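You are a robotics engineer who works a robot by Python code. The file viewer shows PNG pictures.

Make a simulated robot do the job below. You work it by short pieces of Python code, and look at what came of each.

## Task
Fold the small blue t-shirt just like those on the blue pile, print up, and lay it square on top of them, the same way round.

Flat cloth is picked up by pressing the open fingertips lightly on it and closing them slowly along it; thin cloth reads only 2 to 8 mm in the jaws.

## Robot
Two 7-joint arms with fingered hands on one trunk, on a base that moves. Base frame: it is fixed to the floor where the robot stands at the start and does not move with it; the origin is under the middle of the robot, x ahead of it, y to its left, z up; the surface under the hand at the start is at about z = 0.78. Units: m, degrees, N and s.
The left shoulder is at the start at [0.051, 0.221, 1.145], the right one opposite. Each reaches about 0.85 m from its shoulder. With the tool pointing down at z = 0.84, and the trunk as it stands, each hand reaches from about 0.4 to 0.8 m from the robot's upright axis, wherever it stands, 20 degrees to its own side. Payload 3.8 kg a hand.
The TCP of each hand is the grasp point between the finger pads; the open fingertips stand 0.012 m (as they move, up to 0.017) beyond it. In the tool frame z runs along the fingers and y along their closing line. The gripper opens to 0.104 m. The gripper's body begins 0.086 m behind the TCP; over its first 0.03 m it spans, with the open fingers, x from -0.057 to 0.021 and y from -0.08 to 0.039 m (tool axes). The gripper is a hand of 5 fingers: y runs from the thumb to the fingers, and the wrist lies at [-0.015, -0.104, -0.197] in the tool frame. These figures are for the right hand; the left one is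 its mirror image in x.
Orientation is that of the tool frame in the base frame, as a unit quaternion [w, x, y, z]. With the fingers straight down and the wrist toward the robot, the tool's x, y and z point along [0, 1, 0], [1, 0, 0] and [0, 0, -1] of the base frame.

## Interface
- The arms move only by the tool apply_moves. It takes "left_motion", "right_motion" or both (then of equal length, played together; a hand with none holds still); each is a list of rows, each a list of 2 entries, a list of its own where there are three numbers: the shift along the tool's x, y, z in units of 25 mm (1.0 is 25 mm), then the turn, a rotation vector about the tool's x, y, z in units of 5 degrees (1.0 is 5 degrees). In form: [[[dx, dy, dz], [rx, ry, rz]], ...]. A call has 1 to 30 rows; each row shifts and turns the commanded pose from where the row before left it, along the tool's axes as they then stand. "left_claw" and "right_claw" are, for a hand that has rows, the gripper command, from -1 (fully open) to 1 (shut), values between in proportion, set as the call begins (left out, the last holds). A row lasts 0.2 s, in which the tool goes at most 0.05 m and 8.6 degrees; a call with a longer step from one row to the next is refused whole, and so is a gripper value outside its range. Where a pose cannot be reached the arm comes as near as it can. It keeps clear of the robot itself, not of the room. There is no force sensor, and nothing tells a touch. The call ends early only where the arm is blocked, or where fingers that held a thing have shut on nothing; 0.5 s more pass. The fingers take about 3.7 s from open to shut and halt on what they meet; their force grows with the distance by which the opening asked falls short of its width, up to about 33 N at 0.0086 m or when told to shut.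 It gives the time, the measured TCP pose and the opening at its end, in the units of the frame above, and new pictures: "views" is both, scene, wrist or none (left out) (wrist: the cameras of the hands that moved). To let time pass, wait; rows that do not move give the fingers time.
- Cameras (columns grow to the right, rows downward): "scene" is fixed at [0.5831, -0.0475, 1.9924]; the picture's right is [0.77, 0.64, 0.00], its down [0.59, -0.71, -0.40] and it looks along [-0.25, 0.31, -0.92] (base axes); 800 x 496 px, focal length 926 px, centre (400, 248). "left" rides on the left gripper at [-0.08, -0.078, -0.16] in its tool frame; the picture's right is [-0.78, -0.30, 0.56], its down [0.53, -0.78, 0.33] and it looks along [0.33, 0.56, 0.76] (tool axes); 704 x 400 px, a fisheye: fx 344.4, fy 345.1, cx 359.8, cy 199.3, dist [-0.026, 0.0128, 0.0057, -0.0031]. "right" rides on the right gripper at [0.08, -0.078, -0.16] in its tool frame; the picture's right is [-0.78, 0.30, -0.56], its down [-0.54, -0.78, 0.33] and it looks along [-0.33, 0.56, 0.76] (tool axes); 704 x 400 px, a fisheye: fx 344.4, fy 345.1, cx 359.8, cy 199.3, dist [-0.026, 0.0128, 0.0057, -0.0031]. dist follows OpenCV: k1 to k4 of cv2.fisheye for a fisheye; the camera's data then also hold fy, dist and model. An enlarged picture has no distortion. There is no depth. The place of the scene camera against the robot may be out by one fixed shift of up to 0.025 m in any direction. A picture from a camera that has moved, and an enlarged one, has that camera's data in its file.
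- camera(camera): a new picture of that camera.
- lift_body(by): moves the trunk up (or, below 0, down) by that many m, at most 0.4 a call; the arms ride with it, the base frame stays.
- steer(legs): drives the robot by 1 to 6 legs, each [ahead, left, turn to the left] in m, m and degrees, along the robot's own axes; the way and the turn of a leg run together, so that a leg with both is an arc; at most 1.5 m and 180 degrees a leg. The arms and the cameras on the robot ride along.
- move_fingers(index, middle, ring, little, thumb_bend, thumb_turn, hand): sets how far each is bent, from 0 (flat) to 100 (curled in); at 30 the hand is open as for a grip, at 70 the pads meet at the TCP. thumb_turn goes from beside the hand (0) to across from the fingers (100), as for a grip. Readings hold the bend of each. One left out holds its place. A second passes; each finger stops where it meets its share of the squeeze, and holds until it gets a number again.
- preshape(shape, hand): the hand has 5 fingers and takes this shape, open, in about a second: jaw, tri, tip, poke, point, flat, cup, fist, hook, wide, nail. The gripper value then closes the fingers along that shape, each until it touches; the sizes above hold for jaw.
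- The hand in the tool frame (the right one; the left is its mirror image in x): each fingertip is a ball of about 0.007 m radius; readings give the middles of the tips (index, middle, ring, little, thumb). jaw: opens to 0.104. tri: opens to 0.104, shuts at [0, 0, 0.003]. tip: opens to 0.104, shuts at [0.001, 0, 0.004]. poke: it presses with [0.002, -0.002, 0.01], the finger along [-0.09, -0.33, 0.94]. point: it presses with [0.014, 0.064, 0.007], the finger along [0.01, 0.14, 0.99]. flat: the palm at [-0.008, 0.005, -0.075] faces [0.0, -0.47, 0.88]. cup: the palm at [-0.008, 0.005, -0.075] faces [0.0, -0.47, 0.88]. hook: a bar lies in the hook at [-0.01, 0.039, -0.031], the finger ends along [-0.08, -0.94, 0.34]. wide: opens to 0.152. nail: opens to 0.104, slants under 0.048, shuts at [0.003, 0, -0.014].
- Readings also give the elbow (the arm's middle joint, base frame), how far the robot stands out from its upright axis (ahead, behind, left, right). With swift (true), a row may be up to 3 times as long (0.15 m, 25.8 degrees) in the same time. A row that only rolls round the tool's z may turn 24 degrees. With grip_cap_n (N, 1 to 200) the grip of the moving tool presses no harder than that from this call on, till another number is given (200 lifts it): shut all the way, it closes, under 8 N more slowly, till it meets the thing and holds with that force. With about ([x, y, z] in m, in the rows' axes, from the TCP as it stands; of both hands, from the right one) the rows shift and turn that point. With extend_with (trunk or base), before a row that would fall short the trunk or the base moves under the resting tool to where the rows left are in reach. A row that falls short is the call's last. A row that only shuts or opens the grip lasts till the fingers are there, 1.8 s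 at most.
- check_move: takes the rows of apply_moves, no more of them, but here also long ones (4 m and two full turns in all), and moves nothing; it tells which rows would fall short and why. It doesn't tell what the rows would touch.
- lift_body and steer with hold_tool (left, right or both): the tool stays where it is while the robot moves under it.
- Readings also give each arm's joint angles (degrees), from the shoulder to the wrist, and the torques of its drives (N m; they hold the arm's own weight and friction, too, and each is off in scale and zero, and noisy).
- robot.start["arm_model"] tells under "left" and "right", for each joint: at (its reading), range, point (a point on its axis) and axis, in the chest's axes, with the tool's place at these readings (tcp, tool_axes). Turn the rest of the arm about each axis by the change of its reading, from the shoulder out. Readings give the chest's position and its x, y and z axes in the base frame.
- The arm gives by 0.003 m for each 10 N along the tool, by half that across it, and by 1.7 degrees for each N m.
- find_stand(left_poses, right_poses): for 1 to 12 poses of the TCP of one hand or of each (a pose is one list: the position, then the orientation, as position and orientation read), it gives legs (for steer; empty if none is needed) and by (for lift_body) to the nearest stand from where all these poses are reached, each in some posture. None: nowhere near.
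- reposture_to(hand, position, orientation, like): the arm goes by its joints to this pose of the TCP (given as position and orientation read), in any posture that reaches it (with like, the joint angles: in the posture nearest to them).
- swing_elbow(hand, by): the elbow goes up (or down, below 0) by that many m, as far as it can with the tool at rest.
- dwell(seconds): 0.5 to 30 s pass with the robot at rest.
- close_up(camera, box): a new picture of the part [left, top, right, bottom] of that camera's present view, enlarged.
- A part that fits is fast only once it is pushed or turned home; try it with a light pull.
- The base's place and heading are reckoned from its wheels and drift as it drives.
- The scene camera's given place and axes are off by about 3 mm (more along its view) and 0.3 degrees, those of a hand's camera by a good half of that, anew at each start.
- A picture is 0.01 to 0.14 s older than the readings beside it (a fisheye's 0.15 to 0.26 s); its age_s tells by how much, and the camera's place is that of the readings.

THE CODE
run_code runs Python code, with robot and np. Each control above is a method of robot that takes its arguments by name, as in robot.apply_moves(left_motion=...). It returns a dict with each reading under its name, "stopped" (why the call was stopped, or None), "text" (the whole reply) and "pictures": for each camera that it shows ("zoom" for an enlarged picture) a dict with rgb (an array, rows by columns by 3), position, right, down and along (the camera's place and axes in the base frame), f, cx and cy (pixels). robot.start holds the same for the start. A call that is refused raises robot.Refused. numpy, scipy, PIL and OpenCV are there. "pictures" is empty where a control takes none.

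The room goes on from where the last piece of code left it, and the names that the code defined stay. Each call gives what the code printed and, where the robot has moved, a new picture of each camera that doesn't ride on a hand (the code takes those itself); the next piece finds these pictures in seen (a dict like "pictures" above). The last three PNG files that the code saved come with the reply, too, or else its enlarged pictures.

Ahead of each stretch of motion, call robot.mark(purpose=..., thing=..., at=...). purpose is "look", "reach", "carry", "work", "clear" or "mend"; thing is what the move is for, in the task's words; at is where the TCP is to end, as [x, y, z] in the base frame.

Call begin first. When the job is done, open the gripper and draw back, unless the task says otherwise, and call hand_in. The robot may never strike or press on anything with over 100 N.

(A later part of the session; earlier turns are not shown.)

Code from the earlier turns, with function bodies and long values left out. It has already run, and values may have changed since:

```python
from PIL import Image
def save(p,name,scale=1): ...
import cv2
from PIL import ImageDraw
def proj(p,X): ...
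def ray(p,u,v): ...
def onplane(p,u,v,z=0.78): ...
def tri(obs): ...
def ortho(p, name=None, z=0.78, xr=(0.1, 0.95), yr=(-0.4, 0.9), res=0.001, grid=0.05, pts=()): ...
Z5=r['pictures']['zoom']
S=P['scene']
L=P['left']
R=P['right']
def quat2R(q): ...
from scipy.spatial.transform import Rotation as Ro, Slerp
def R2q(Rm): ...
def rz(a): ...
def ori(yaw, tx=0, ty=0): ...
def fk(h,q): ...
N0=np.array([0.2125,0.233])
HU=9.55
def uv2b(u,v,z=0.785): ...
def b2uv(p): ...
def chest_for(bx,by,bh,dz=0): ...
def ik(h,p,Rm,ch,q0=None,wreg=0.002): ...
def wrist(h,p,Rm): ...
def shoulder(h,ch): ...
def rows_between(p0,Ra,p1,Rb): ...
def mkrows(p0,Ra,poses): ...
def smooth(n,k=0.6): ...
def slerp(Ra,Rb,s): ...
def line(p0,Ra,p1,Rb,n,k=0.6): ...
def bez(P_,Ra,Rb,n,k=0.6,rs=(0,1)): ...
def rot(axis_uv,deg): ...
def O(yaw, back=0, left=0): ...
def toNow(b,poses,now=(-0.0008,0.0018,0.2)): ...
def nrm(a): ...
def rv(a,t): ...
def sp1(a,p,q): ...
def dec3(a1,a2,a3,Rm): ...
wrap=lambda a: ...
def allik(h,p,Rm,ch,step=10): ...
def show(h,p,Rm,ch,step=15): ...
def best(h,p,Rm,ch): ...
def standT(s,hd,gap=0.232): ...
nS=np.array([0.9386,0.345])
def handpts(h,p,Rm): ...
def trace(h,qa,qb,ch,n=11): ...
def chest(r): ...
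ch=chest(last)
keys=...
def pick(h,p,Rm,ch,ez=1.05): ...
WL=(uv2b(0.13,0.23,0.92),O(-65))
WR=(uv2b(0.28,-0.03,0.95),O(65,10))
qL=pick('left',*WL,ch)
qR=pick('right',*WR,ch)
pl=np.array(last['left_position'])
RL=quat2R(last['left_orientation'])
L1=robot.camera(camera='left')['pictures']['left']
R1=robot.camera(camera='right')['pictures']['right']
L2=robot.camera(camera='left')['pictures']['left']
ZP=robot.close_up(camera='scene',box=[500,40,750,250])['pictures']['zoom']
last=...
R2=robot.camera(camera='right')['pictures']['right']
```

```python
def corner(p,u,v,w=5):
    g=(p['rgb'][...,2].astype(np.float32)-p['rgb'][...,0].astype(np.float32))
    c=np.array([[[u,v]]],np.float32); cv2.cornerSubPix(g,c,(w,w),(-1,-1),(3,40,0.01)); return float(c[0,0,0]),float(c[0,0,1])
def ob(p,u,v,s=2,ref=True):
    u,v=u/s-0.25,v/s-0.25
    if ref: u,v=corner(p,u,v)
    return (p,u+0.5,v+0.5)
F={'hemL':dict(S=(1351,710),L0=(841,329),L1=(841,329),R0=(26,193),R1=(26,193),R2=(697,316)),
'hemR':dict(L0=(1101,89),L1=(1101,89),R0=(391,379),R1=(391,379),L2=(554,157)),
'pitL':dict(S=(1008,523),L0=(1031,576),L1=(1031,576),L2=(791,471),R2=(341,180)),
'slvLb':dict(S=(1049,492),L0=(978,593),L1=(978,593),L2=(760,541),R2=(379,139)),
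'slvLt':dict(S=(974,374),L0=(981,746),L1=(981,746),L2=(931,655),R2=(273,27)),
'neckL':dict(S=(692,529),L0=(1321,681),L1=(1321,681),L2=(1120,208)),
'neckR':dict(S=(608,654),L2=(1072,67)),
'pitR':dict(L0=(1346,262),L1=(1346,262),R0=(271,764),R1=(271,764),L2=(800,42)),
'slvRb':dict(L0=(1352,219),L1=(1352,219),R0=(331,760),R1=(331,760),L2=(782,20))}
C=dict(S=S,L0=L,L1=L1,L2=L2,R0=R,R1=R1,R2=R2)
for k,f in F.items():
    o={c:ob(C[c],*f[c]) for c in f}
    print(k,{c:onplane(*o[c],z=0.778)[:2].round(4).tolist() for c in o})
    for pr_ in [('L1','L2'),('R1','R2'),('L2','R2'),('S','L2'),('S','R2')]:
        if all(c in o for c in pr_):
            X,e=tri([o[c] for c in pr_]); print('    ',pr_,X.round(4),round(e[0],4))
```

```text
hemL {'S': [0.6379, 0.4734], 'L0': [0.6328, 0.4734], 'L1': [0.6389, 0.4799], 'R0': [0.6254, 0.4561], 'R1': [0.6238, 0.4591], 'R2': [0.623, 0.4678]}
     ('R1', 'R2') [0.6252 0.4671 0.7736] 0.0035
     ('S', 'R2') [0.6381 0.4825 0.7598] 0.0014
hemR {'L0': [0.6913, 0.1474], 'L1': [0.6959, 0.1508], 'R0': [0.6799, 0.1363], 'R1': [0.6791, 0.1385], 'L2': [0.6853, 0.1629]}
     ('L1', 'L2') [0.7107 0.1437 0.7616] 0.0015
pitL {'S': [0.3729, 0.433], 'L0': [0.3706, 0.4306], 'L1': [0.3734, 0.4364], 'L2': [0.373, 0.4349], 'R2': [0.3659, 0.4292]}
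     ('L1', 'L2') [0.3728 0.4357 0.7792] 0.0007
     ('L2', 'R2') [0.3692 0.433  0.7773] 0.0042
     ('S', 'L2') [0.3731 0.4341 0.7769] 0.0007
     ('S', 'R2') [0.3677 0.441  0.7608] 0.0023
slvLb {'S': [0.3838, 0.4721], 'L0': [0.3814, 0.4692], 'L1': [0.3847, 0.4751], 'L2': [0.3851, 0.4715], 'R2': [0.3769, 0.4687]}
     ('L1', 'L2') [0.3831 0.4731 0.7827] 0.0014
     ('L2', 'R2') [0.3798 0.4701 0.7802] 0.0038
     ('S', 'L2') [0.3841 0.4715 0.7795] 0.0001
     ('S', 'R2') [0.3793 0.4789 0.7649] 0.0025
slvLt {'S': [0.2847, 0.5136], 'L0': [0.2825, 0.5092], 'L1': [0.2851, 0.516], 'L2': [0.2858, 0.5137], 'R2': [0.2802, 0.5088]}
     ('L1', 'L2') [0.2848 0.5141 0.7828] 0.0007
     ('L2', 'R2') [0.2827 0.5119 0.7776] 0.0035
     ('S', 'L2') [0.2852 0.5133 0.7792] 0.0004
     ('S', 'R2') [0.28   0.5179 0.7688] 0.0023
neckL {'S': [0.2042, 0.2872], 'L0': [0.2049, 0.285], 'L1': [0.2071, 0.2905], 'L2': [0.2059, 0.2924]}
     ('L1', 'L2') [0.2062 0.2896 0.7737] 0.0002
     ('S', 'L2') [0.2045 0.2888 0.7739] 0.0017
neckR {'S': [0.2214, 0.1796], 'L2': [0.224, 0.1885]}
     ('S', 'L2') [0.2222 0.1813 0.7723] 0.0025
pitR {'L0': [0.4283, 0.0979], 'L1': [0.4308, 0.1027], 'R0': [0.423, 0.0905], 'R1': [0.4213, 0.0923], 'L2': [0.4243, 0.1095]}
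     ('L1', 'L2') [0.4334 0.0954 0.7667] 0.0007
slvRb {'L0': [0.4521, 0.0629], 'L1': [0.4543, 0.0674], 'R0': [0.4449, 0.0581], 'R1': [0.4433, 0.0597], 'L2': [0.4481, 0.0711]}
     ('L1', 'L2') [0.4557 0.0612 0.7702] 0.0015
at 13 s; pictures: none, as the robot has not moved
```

```python
X,e=tri([(Z5,383/1.5,415/1.5),(R2,1123/2,412/2)]); print(X,e,X[:2]@nS)
X,e=tri([(Z5,714/1.5,799/1.5),(R2,905/2,716/2)]); print(X,e,X[:2]@nS)
X,e=tri([(S,1450/2,492/2),(R2,756/2,108/2)]); print(X,e,X[:2]@nS)
CMD={'left':(np.array(WL[0]),WL[1]),'right':(np.array(WR[0]),WR[1])}
def pose(r,h): return np.array(r[h+'_position']),quat2R(r[h+'_orientation'])
def tipsW(r,h):
    p,Rm=pose(r,h); return p+np.array(r[h+'_fingertips'])@Rm.T
def claw(w): return float(np.clip(1-w/0.052,-1,1))
def brief(r):
    print('t',r['time'],'stopped',r.get('stopped'))
    for h in ['left','right']:
        p,Rm=pose(r,h); d=(p-CMD[h][0])*1000; da=np.degrees(Ro.from_matrix(Rm@CMD[h][1].T).as_rotvec())
        print(h,p,'uv',b2uv(p).round(4),'dev mm',d.round(1),'deg',da.round(1),'w',r[h+'_grip_width'],'bend',r[h+'_bend'])
        print('    q',r[h+'_joint angles'],'tq',r[h+'_joint torques']); print('    tips z',tipsW(r,h)[:,2].round(4),'tips tool',r[h+'_fingertips'][0],r[h+'_fingertips'][1],r[h+'_fingertips'][4])
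    ex=[l for l in r['text'].split('\n') if not any(l.startswith(k) for k in ('time','left_','right_','trunk','robot x','stands','chest'))]
    if ex: print(ex)
def go(left=None,right=None,lw=None,rw=None,check=False,**kw):
    global last
    a={}
    for h,ps in (('left',left),('right',right)):
        if ps is not None: a[h+'_motion']=mkrows(*CMD[h],ps)
    if check:
        t=robot.check_move(**a)['text']; print('\n'.join(l for l in t.split('\n') if 'fingertips' not in l)); return
    if lw is not None: a['left_claw']=claw(lw)
    if rw is not None: a['right_claw']=claw(rw)
    r=robot.apply_moves(**a,**kw); last=r
    for h,ps in (('left',left),('right',right)):
        if ps is not None: CMD[h]=(np.array(ps[-1][0]),ps[-1][1])
    brief(r); return r
GL=(uv2b(0.131,0.238,0.785),O(-80)); GR=(uv2b(0.405,0.148,0.785),O(88,15))
up=lambda p,d:np.array(p)+[0,0,d]
pL=line(*CMD['left'],up(GL[0],0.035),GL[1],12)
pR=bez([CMD['right'][0],up(GR[0],0.10),up(GR[0],0.035)],CMD['right'][1],GR[1],12,rs=(0,0.8))
for p,Rm in pR[-6:]:
    H=handpts('right',p,Rm); print((0.775-H[:,:2]@nS).round(3))
go(pL+[GL],pR+[GR],check=True)
```

```text
[0.70064856 0.33654767 1.02472925] [0.004483105878339425, 0.004483105878339608] 0.773737688107587
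[0.7560325  0.20040136 0.85204567] [0.004413795690156351, 0.004413795690156416] 0.7787505724957358
[0.60108916 0.61387775 0.85327534] [0.0020838892113850846, 0.0020838892113847957] 0.7759701106237673
[0.097 0.135 0.049 0.124 0.075 0.271 0.264 0.182]
[0.083 0.115 0.035 0.111 0.061 0.253 0.245 0.162]
[0.071 0.098 0.023 0.1   0.048 0.238 0.229 0.145]
[0.061 0.088 0.013 0.09  0.038 0.228 0.219 0.135]
[0.055 0.083 0.007 0.085 0.033 0.223 0.214 0.13 ]
[0.054 0.081 0.006 0.084 0.032 0.222 0.213 0.128]
every row is in reach
at 13 s; pictures: scene
```

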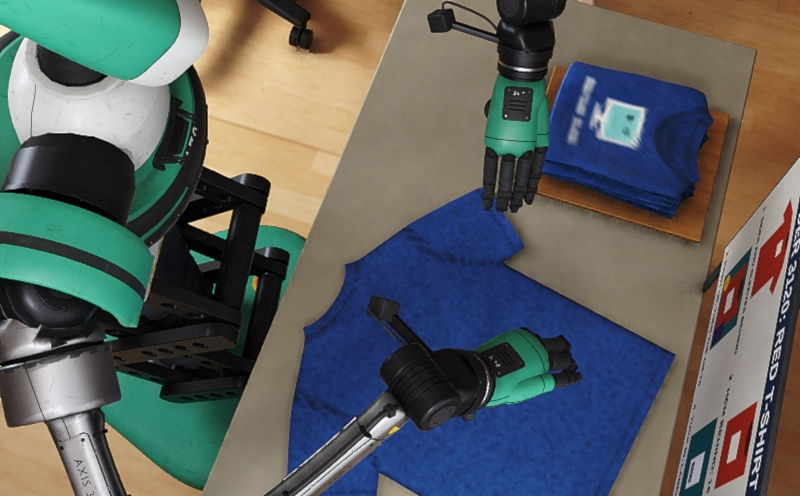

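```python
GR=(uv2b(0.400,0.148,0.785),O(88,14))
pL=line(*CMD['left'],up(GL[0],0.03),GL[1],12)
pR=bez([CMD['right'][0],uv2b(0.385,0.135,0.88),up(GR[0],0.03)],CMD['right'][1],GR[1],12,rs=(0,0.8))
robot.mark(purpose='reach',thing='left sleeve and left hem corner of the small blue t-shirt',at=[float(x) for x in GL[0]])
r=go(pL,pR,lw=0.04,rw=0.038)
def cams():
    return robot.camera(camera='left')['pictures']['left'],robot.camera(camera='right')['pictures']['right']
L3,R3=cams(); save(L3,'l.png',2); save(R3,'r.png',2)
```

```text
t 16.4 stopped None
left [0.3023 0.4896 0.8145] uv [0.1311 0.2381] dev mm [ 0.1  0.2 -0.5] deg [-0.1  0.3  0.3] w 0.0397 bend [55.0, 54.0, 55.0, 54.0, 55.0, 100.0]
    q [63.8, 41.6, -63.8, 86.8, 98.9, -74.7, -67.7] tq [12.09, 1.41, 7.71, 2.11, 0.57, 0.29, -0.11]
    tips z [0.8107 0.8111 0.8142 0.8262 0.8118] tips tool [-0.006, 0.0272, 0.0038] [0.0113, 0.0262, 0.0033] [-0.0001, -0.0266, 0.0027]
right [0.5826 0.4451 0.8147] uv [0.4002 0.1478] dev mm [ 0.2 -0.2 -0.3] deg [-0.  -0.2 -0. ] w 0.0366 bend [55.0, 56.0, 55.0, 55.0, 56.0, 100.0]
    q [69.8, 13.7, -52.0, 46.6, 68.4, -55.1, -52.7] tq [18.5, -0.75, 5.28, 4.98, 0.24, 0.5, 0.1]
    tips z [0.8093 0.8137 0.8218 0.8372 0.8113] tips tool [0.0065, 0.0256, 0.0041] [-0.0114, 0.0265, 0.0041] [0.0, -0.0263, 0.0033]
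["left joints allow a turn about the tool's z of: [120.0, -210.0]", "right joints allow a turn about the tool's z of: [120.0, -10.0]"]
at 16 s; pictures: scene, l.png, r.png
```

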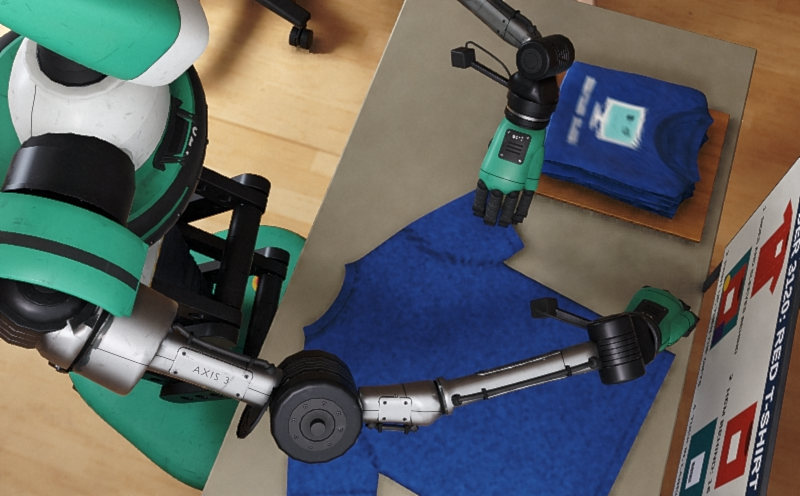

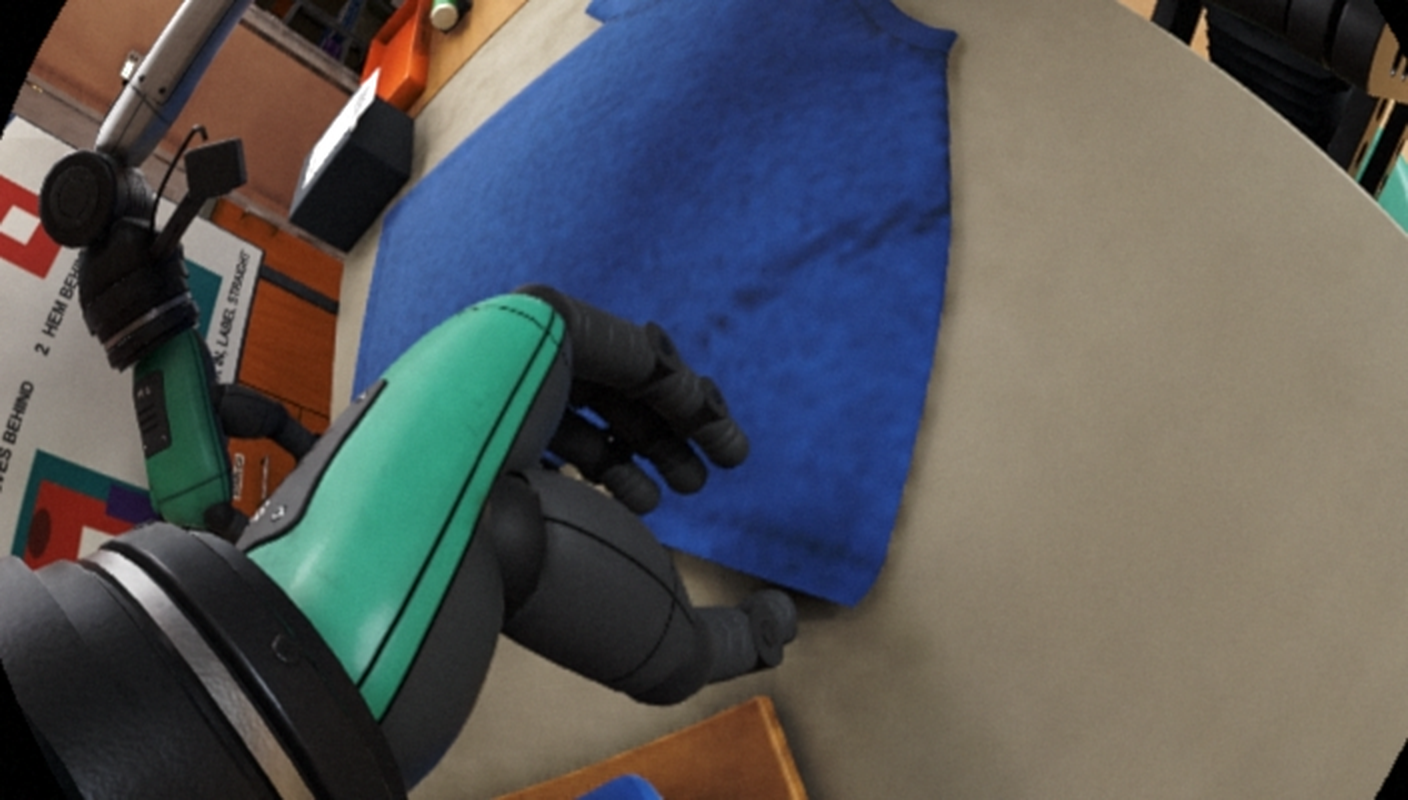

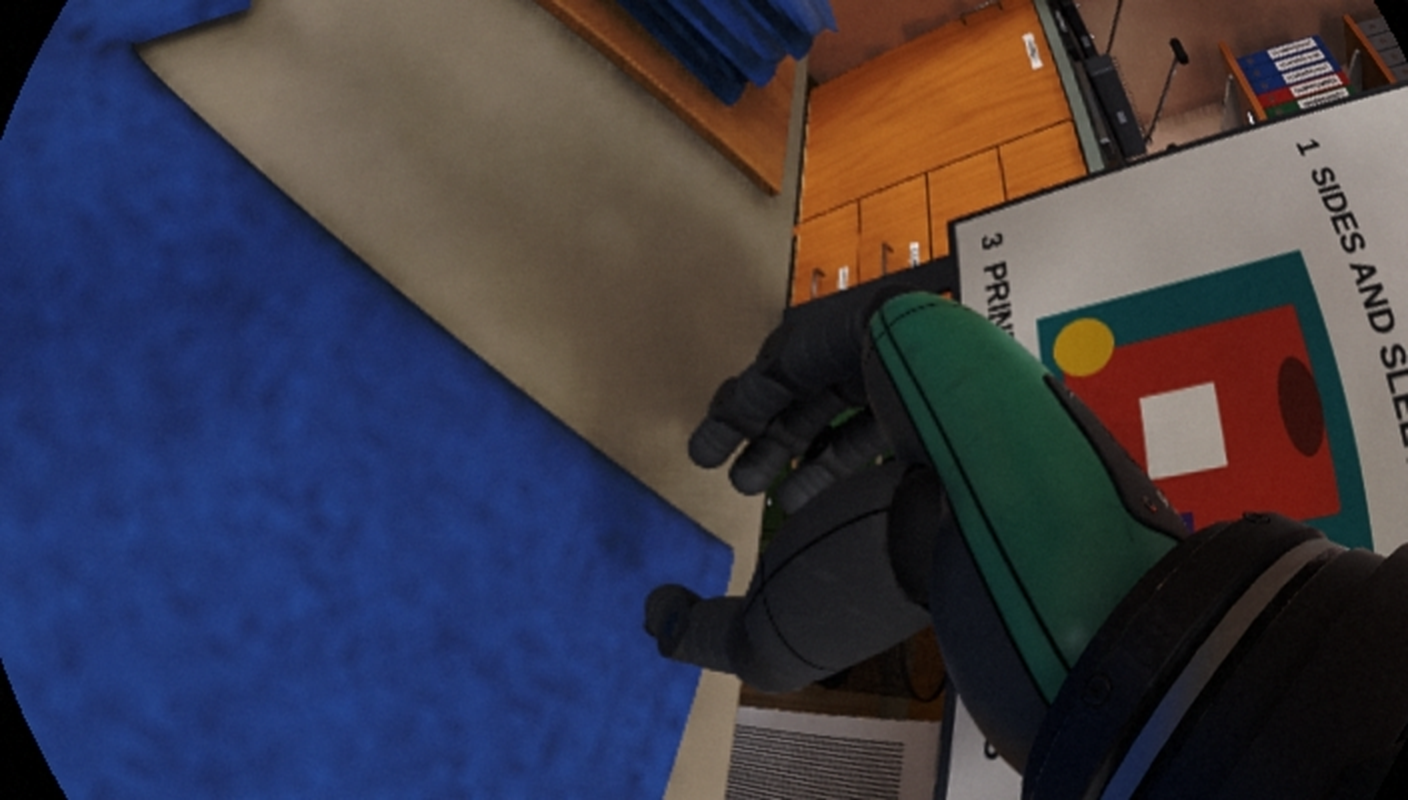

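```python
for nm,o in [('slvLt',[ob(L2,931,655),ob(L3,857,605)]),('neckL',[ob(L2,1120,208),ob(L3,958,35)]),('board',[ob(L2,852,700,ref=False),ob(L3,766,697,ref=False)]),('printer',[ob(L2,508,182,ref=False),ob(L3,346,254,ref=False)]),
 ('hemL',[ob(R2,697,316),ob(R3,732,548)]),('pitL',[ob(R2,341,180),ob(R3,134,46)]),('boardfar',[ob(R2,654,117,ref=False),ob(R3,778,190,ref=False)])]:
    X,e=tri(o); print(nm,X.round(4),b2uv(X).round(4),round(e[0],4))
def orthoUV(p,name=None,z=0.775,ur=(-0.05,0.5),vr=(-0.3,0.3),res=0.0005,grid=0.02,pts=()):
    us=np.arange(ur[1],ur[0],-res); vs=np.arange(vr[1],vr[0],-res); U,V=np.meshgrid(us,vs,indexing='ij'); a=np.radians(HU)
    X=np.stack([N0[0]+U*np.cos(a)-V*np.sin(a),N0[1]+U*np.sin(a)+V*np.cos(a),np.full(U.shape,z)],-1)
    uv=proj(p,X).astype(np.float32); im=cv2.remap(p['rgb'],uv[...,0]-0.5,uv[...,1]-0.5,cv2.INTER_CUBIC)
    im=(255*(im/255.)**0.75).astype(np.uint8)
    I=Image.fromarray(im); d=ImageDraw.Draw(I,'RGBA')
    if grid:
        for g in np.arange(np.ceil(ur[0]/grid)*grid,ur[1],grid):
            r_=(ur[1]-g)/res; d.line([(0,r_),(I.width,r_)],fill=(255,255,255,50)); d.text((2,r_-11),'%.2f'%g,fill=(255,255,0,255))
        for g in np.arange(np.ceil(vr[0]/grid)*grid,vr[1],grid):
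            c=(vr[1]-g)/res; d.line([(c,0),(c,I.height)],fill=(255,255,255,50)); d.text((c+2,2),'%.2f'%g,fill=(255,255,0,255))
    for q in pts:
        u,v=b2uv(q); c=(vr[1]-v)/res; r_=(ur[1]-u)/res; k=0.007/res; d.ellipse([c-k,r_-k,c+k,r_+k],outline=(255,0,0,255))
    if name: I.save(name)
    return I
orthoUV(L3,'l.png',ur=(0.05,0.22),vr=(0.13,0.32),res=0.00025,pts=tipsW(last,'left'))
orthoUV(R3,'r.png',ur=(0.32,0.49),vr=(0.05,0.24),res=0.00025,pts=tipsW(last,'right'))
print(proj(L3,tipsW(last,'left'))*2, proj(R3,tipsW(last,'right'))*2)
```

```text
slvLt [0.2837 0.513  0.7822] [0.1166 0.2643] 0.001
neckL [0.2061 0.2944 0.781 ] [0.0039 0.0616] 0.0003
board [0.3161 0.5398 0.7797] [0.1531 0.2853] 0.0012
printer [0.7558 0.1644 0.7772] [ 0.5243 -0.1578] 0.0031
hemL [0.623  0.4668 0.7815] [0.4436 0.1625] 0.0023
pitL [0.3662 0.4344 0.7699] [0.1849 0.1731] 0.0009
boardfar [0.5681 0.6514 0.7667] [0.4201 0.3536] 0.0016
[[734.07353227 439.40536912]
 [690.42125944 470.36525395]
 [645.59955863 486.43370099]
 [586.16847848 494.24381986]
 [775.71732439 610.49192662]] [[707.21592218 441.44697287]
 [752.96227811 468.67549742]
 [800.41815601 487.83043783]
 [860.05291634 497.90095895]
 [668.89562284 607.42137305]]
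at 16 s; pictures: l.png, r.png
```

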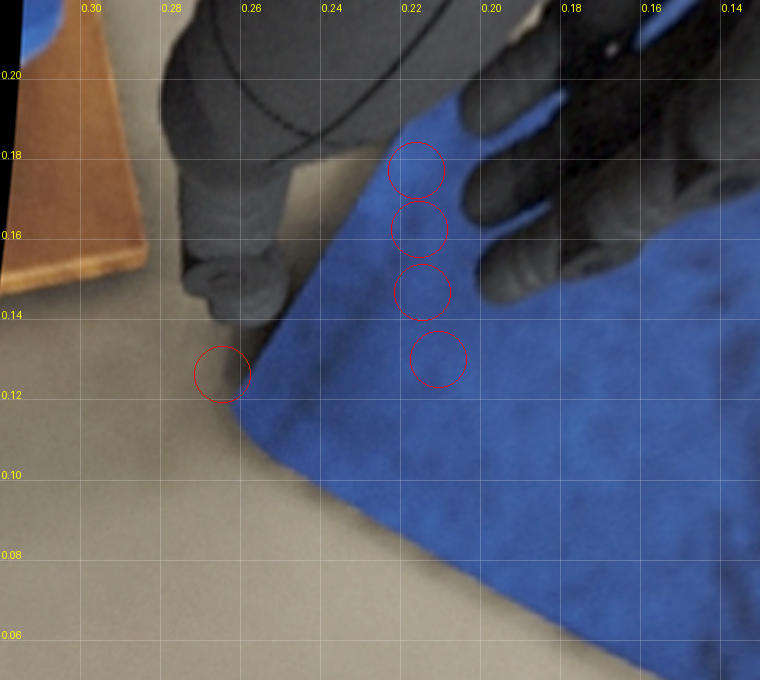

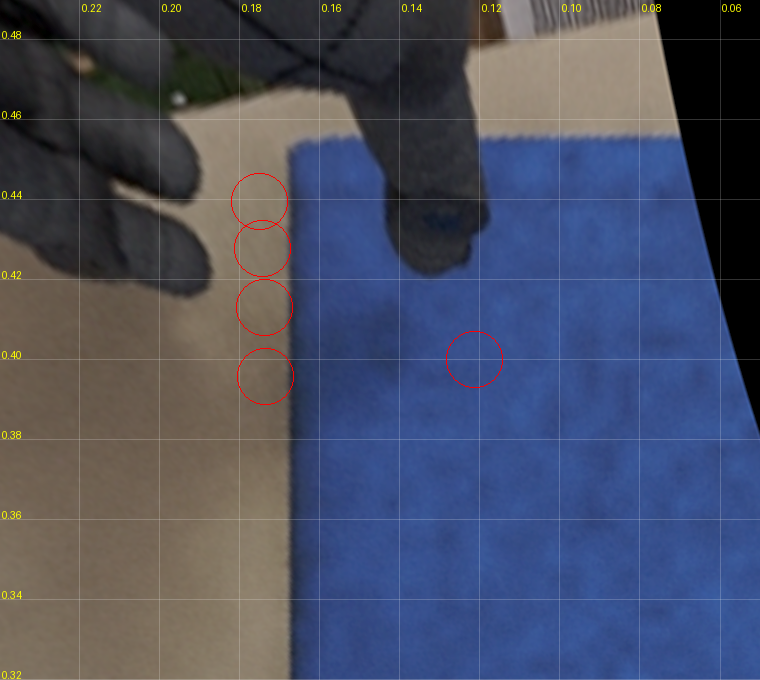

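```python
GL=(uv2b(0.130,0.228,0.786),O(-80)); GR=(uv2b(0.400,0.144,0.787),O(88,14))
r=go(line(*CMD['left'],*GL,4,1),line(*CMD['right'],*GR,4,1))
L4,R4=cams(); save(L4,'l.png',2); save(R4,'r.png',2)
```

```text
t 17.8 stopped None
left [0.3031 0.4788 0.7905] uv [0.1301 0.2274] dev mm [ 0.2 -0.6  4.5] deg [-0.2 -0.   0.1] w 0.04 bend [56.0, 56.0, 55.0, 54.0, 54.0, 100.0]
    q [62.6, 40.7, -66.1, 85.9, 98.3, -71.4, -68.8] tq [7.46, 1.72, 4.76, 1.4, -0.04, 0.09, -0.18]
    tips z [0.7878 0.7865 0.7905 0.8026 0.7868] tips tool [-0.0064, 0.0261, 0.0028] [0.011, 0.0255, 0.0041] [0.0008, -0.0279, 0.0036]
right [0.5828 0.442  0.7908] uv [0.3998 0.1447] dev mm [-0.3  0.6  3.8] deg [ 0.2 -0.1 -0.1] w 0.0372 bend [56.0, 56.0, 55.0, 55.0, 56.0, 100.0]
    q [68.3, 12.6, -51.4, 43.4, 69.1, -52.8, -55.9] tq [15.26, -1.23, 3.1, 3.1, 0.11, -0.35, 0.08]
    tips z [0.7856 0.7899 0.7972 0.8134 0.7883] tips tool [0.0065, 0.0256, 0.0041] [-0.0114, 0.0265, 0.0041] [-0.002, -0.0266, 0.0027]
["left joints allow a turn about the tool's z of: [120.0, -210.0]", "right joints allow a turn about the tool's z of: [120.0, -10.0]"]
at 18 s; pictures: scene, l.png, r.png
```

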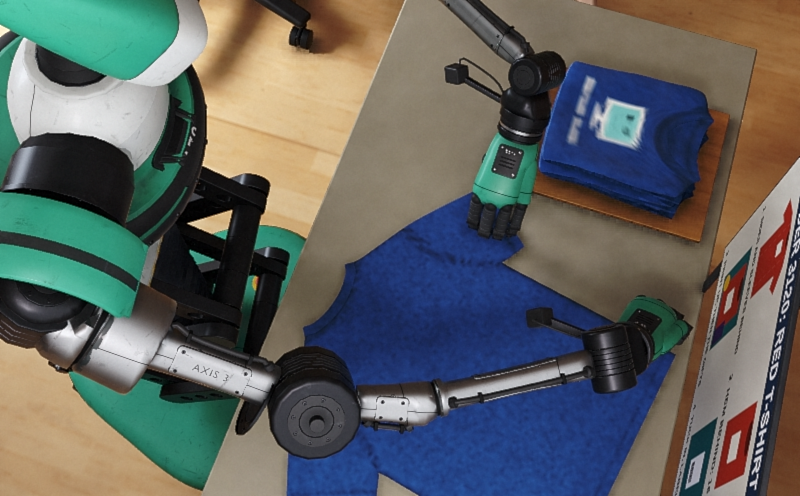

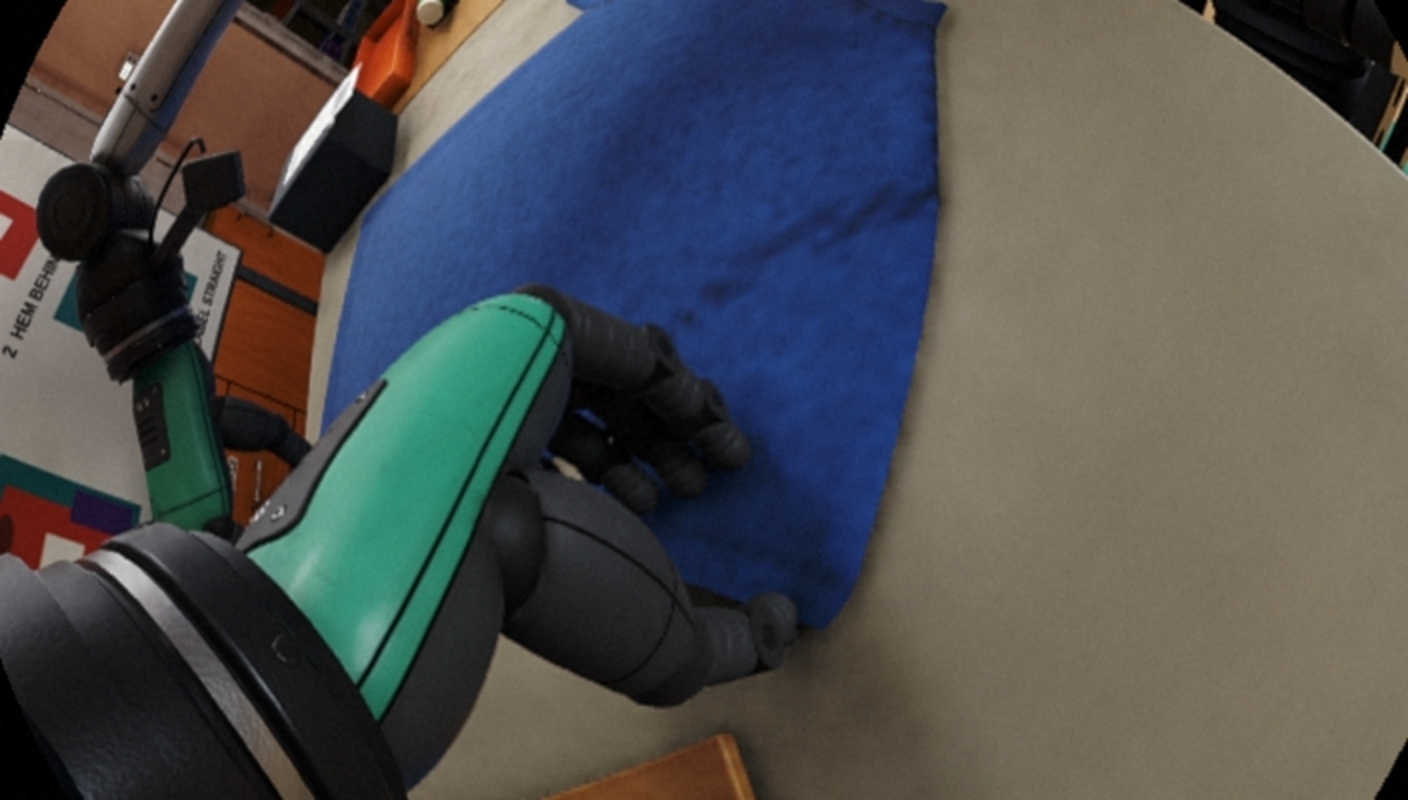

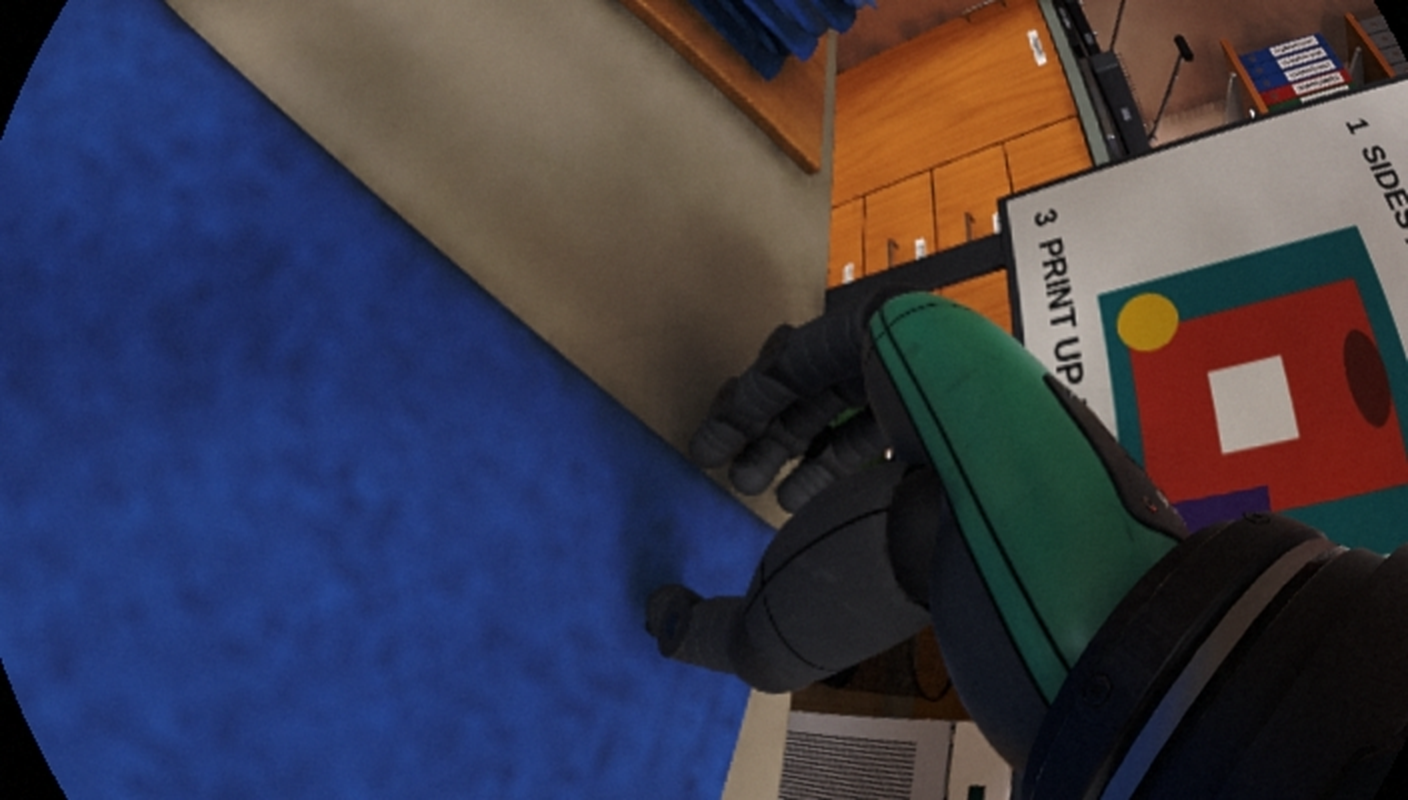

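```python
def pinchpath(h,dist,z,n=7,extra=3):
    p,Rm=CMD[h]; y=Rm[:,1].copy(); y[2]=0; y=nrm(y); out=[]
    for i in range(1,n+extra+1):
        q=p+y*dist*min(i/n,1); q[2]=z; out.append((q,Rm))
    return out
robot.mark(purpose='reach',thing='left sleeve and left hem corner of the small blue t-shirt',at=[float(x) for x in pinchpath('left',0.017,0.7875)[-1][0]])
r=go(pinchpath('left',0.017,0.7875),pinchpath('right',-0.016,0.7875),lw=0,rw=0)
L5,R5=cams(); save(L5,'l.png',2); save(R5,'r.png',2)
```

```text
t 20.3 stopped None
left [0.3094 0.4634 0.7915] uv [0.1338 0.2111] dev mm [0.8 0.  4. ] deg [-0.1 -0.   0.3] w 0.0 bend [68.0, 71.0, 72.0, 72.0, 70.0, 100.0]
    q [62.8, 39.1, -66.5, 86.8, 96.9, -70.7, -66.4] tq [7.86, 2.17, 4.77, 0.93, -0.1, -0.29, -0.16]
    tips z [0.7867 0.7877 0.7905 0.8028 0.7873] tips tool [-0.0061, 0.0044, 0.0048] [0.0092, 0.0037, 0.0038] [-0.0011, -0.009, 0.0042]
right [0.585  0.426  0.7908] uv [0.3994 0.1285] dev mm [-0.2  0.5  3.3] deg [ 0.1  0.  -0.1] w 0.0 bend [70.0, 72.0, 72.0, 72.0, 72.0, 100.0]
    q [66.6, 15.9, -51.0, 48.2, 69.0, -53.8, -54.9] tq [15.96, -0.36, 3.89, 3.72, -0.05, -0.08, -0.01]
    tips z [0.7849 0.7905 0.7959 0.8138 0.7911] tips tool [0.0064, 0.0017, 0.0045] [-0.0105, -0.0002, 0.0029] [-0.0005, 0.004, -0.0001]
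["left joints allow a turn about the tool's z of: [120.0, -150.0]", "right joints allow a turn about the tool's z of: [130.0, -20.0]"]
at 21 s; pictures: scene, l.png, r.png
```

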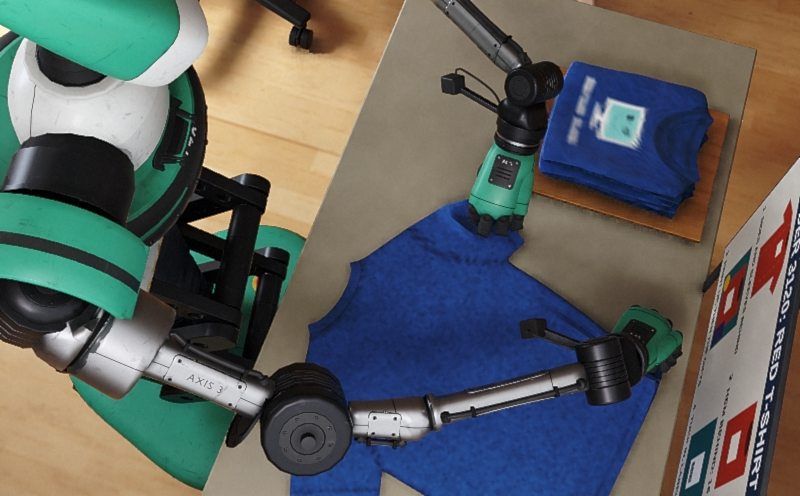

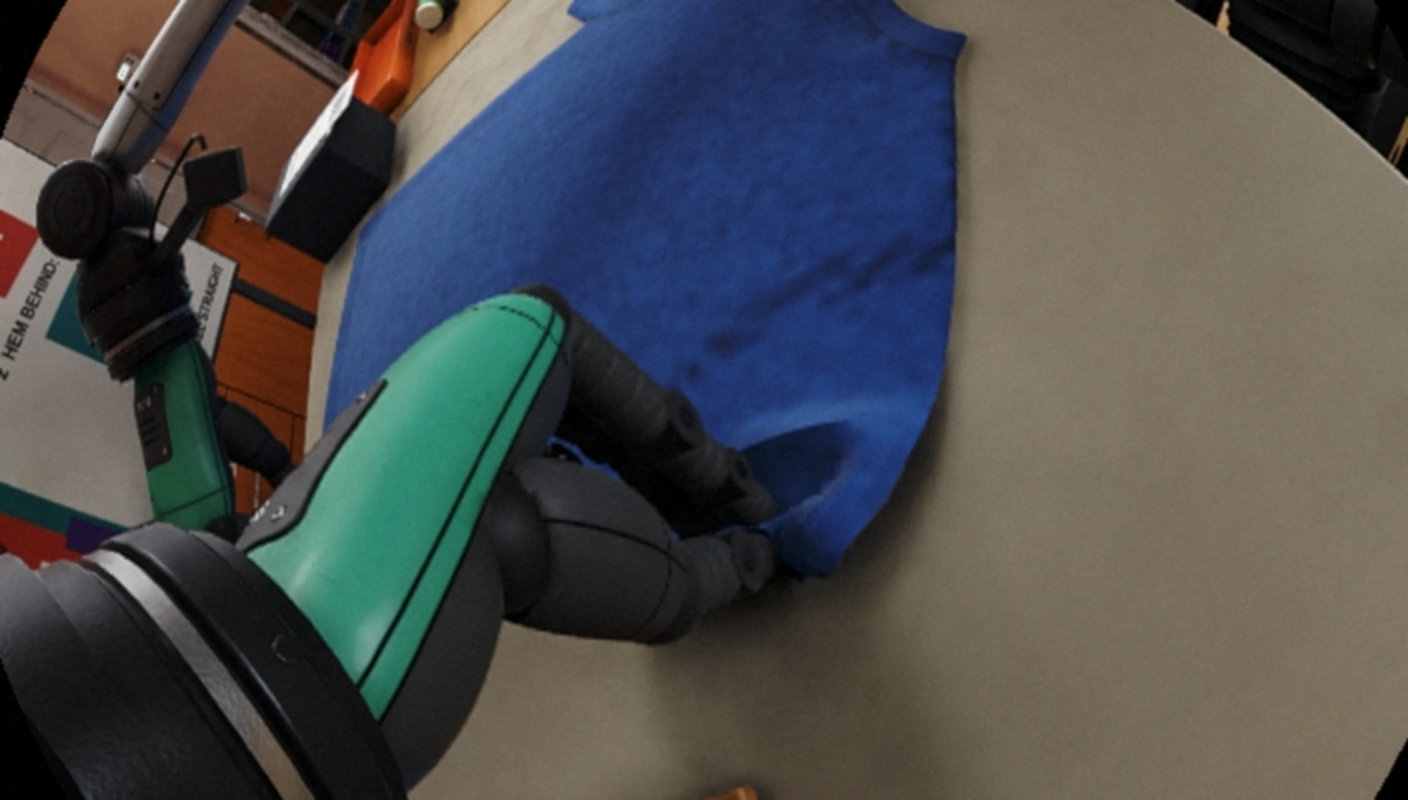

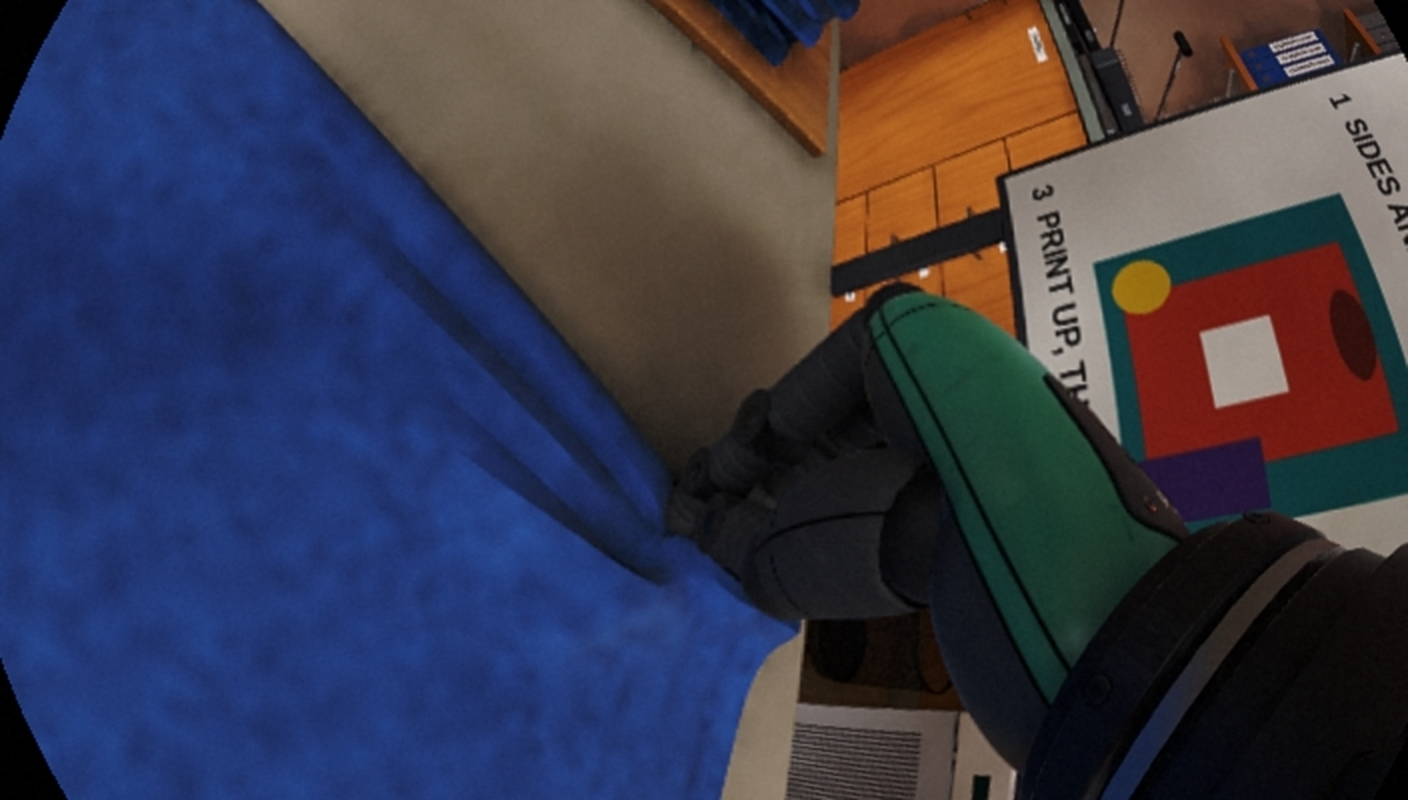

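```python
def gam(p,name,s=1.4,g=0.6):
    im=(255*(p['rgb']/255.)**g).astype(np.uint8); I=Image.fromarray(im); I.resize((int(I.width*s),int(I.height*s)),Image.LANCZOS).save(name)
def zoom(c,box): return robot.close_up(camera=c,box=box)['pictures']['zoom']
gam(zoom('left',[310,190,470,330]),'l.png'); gam(zoom('right',[270,190,430,330]),'r.png'); gam(zoom('scene',[560,280,720,420]),'s.png')
```

```text
at 24 s; pictures: l.png, r.png, s.png
```

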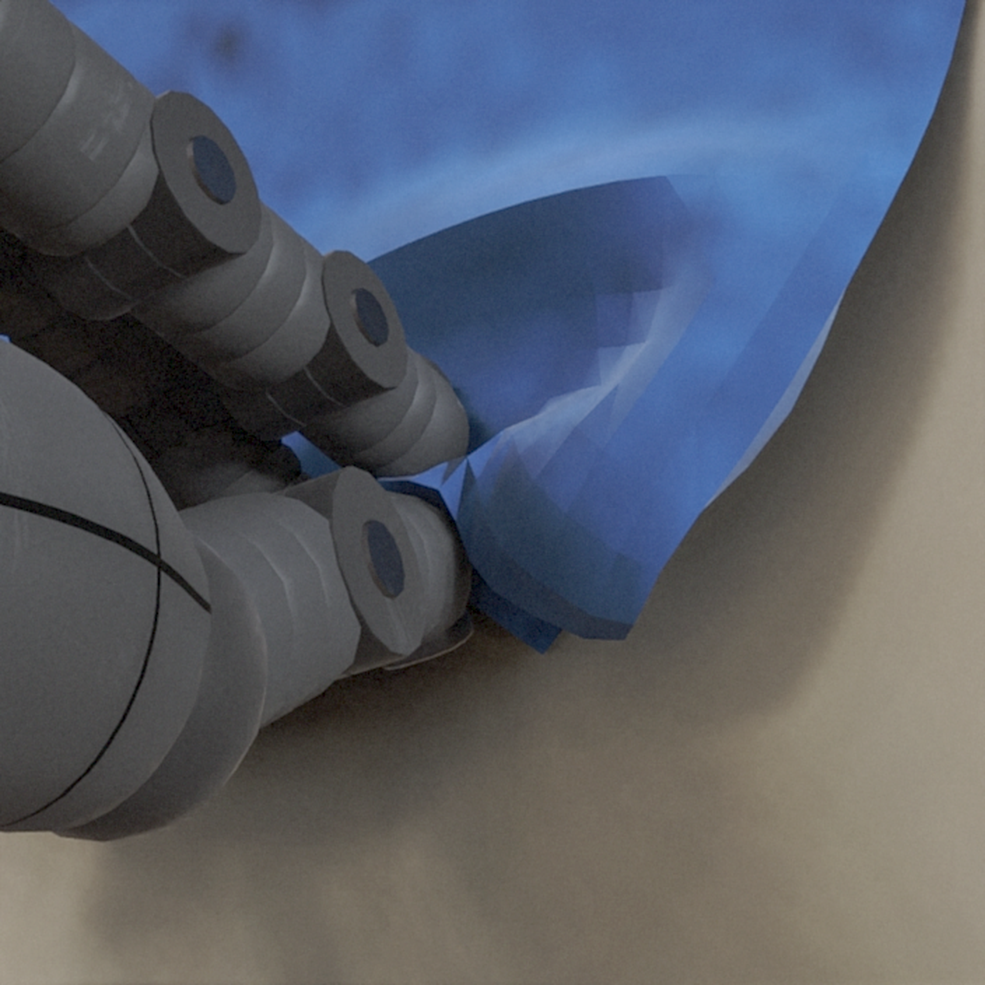

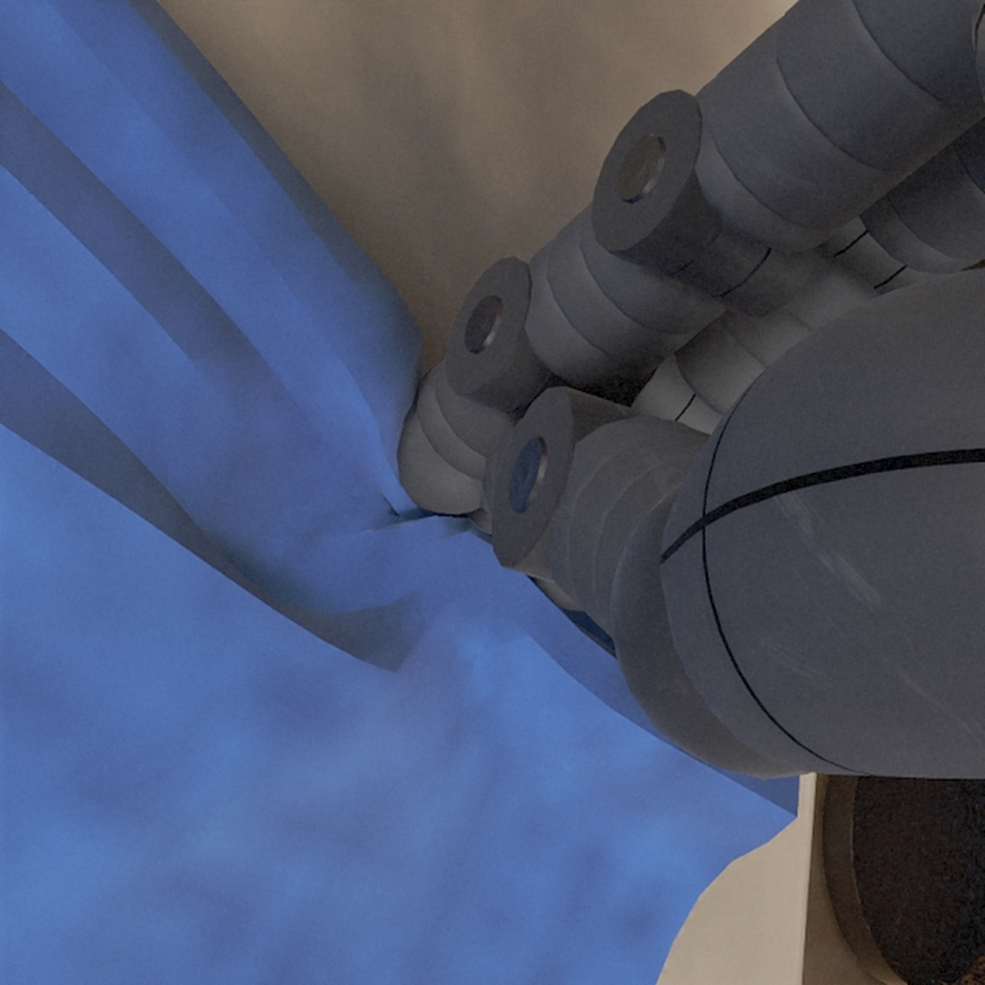

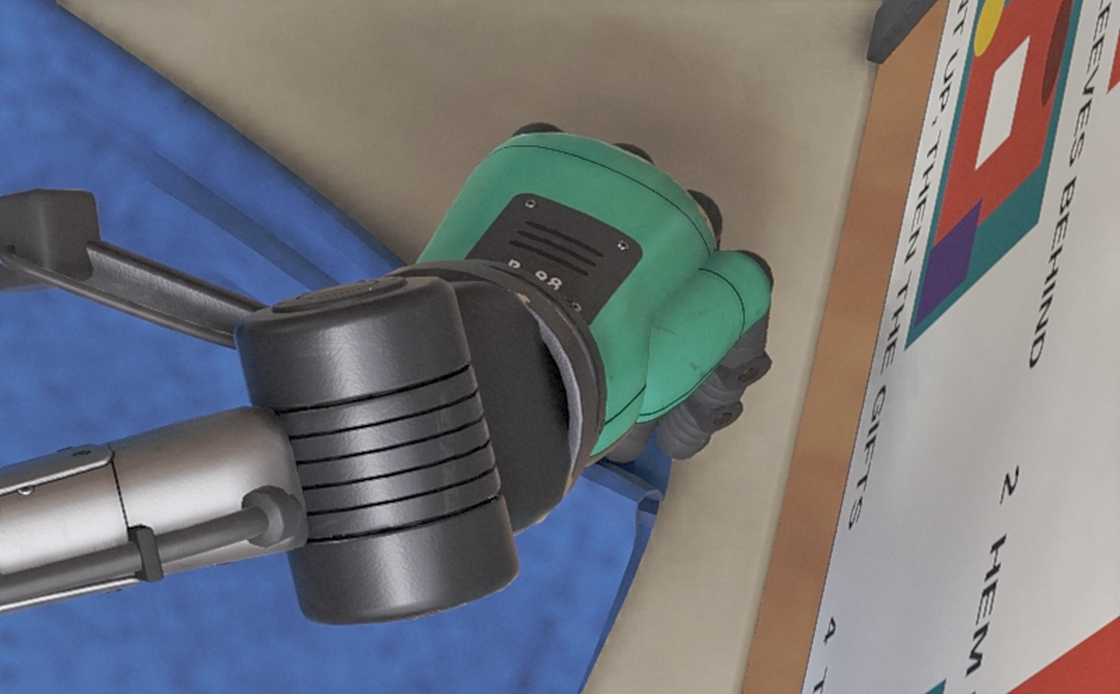

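```python
robot.mark(purpose='work',thing='fold the left side and sleeve of the small blue t-shirt over its back',at=[float(x) for x in uv2b(0.134,-0.02,0.805)])
pL=bez([CMD['left'][0],uv2b(0.134,0.211,0.815),uv2b(0.134,0.200,0.835)],CMD['left'][1],O(-80,0,-2),5,0.6)
pR=bez([CMD['right'][0],uv2b(0.400,0.128,0.805),uv2b(0.400,0.122,0.818)],CMD['right'][1],O(88,14,-3),5,0.6)
r=go(pL,pR)
L5,R5=cams(); gam(L5,'l.png',2,0.8); gam(R5,'r.png',2,0.7)
```

```text
t 25.7 stopped None
left [0.3114 0.4523 0.835 ] uv [0.1339 0.1999] dev mm [-0.1 -0.2  0. ] deg [ 0.1 -0.1  0.3] w 0.0 bend [68.0, 71.0, 72.0, 72.0, 70.0, 100.0]
    q [66.4, 39.6, -65.5, 92.4, 95.4, -73.9, -59.1] tq [12.14, 1.5, 8.06, 2.05, 0.56, 0.28, -0.07]
    tips z [0.8301 0.831  0.8342 0.8466 0.8311] tips tool [-0.0073, 0.0046, 0.0047] [0.0112, 0.0001, 0.0041] [-0.0011, -0.009, 0.0042]
right [0.5868 0.4193 0.818 ] uv [0.4    0.1216] dev mm [ 0.1 -0.4  0. ] deg [-0.1 -0.2 -0.1] w 0.0 bend [68.0, 72.0, 71.0, 71.0, 72.0, 100.0]
    q [65.7, 19.9, -48.9, 55.2, 70.0, -55.4, -52.8] tq [18.51, -0.91, 5.67, 4.64, 0.26, 0.51, 0.07]
    tips z [0.8111 0.8185 0.8232 0.8397 0.8183] tips tool [0.0084, 0.005, 0.0053] [-0.0107, 0.0014, 0.0022] [-0.0011, 0.0025, 0.0001]
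["left joints allow a turn about the tool's z of: [130.0, -140.0]", "right joints allow a turn about the tool's z of: [140.0, -20.0]"]
at 26 s; pictures: scene, l.png, r.png
```

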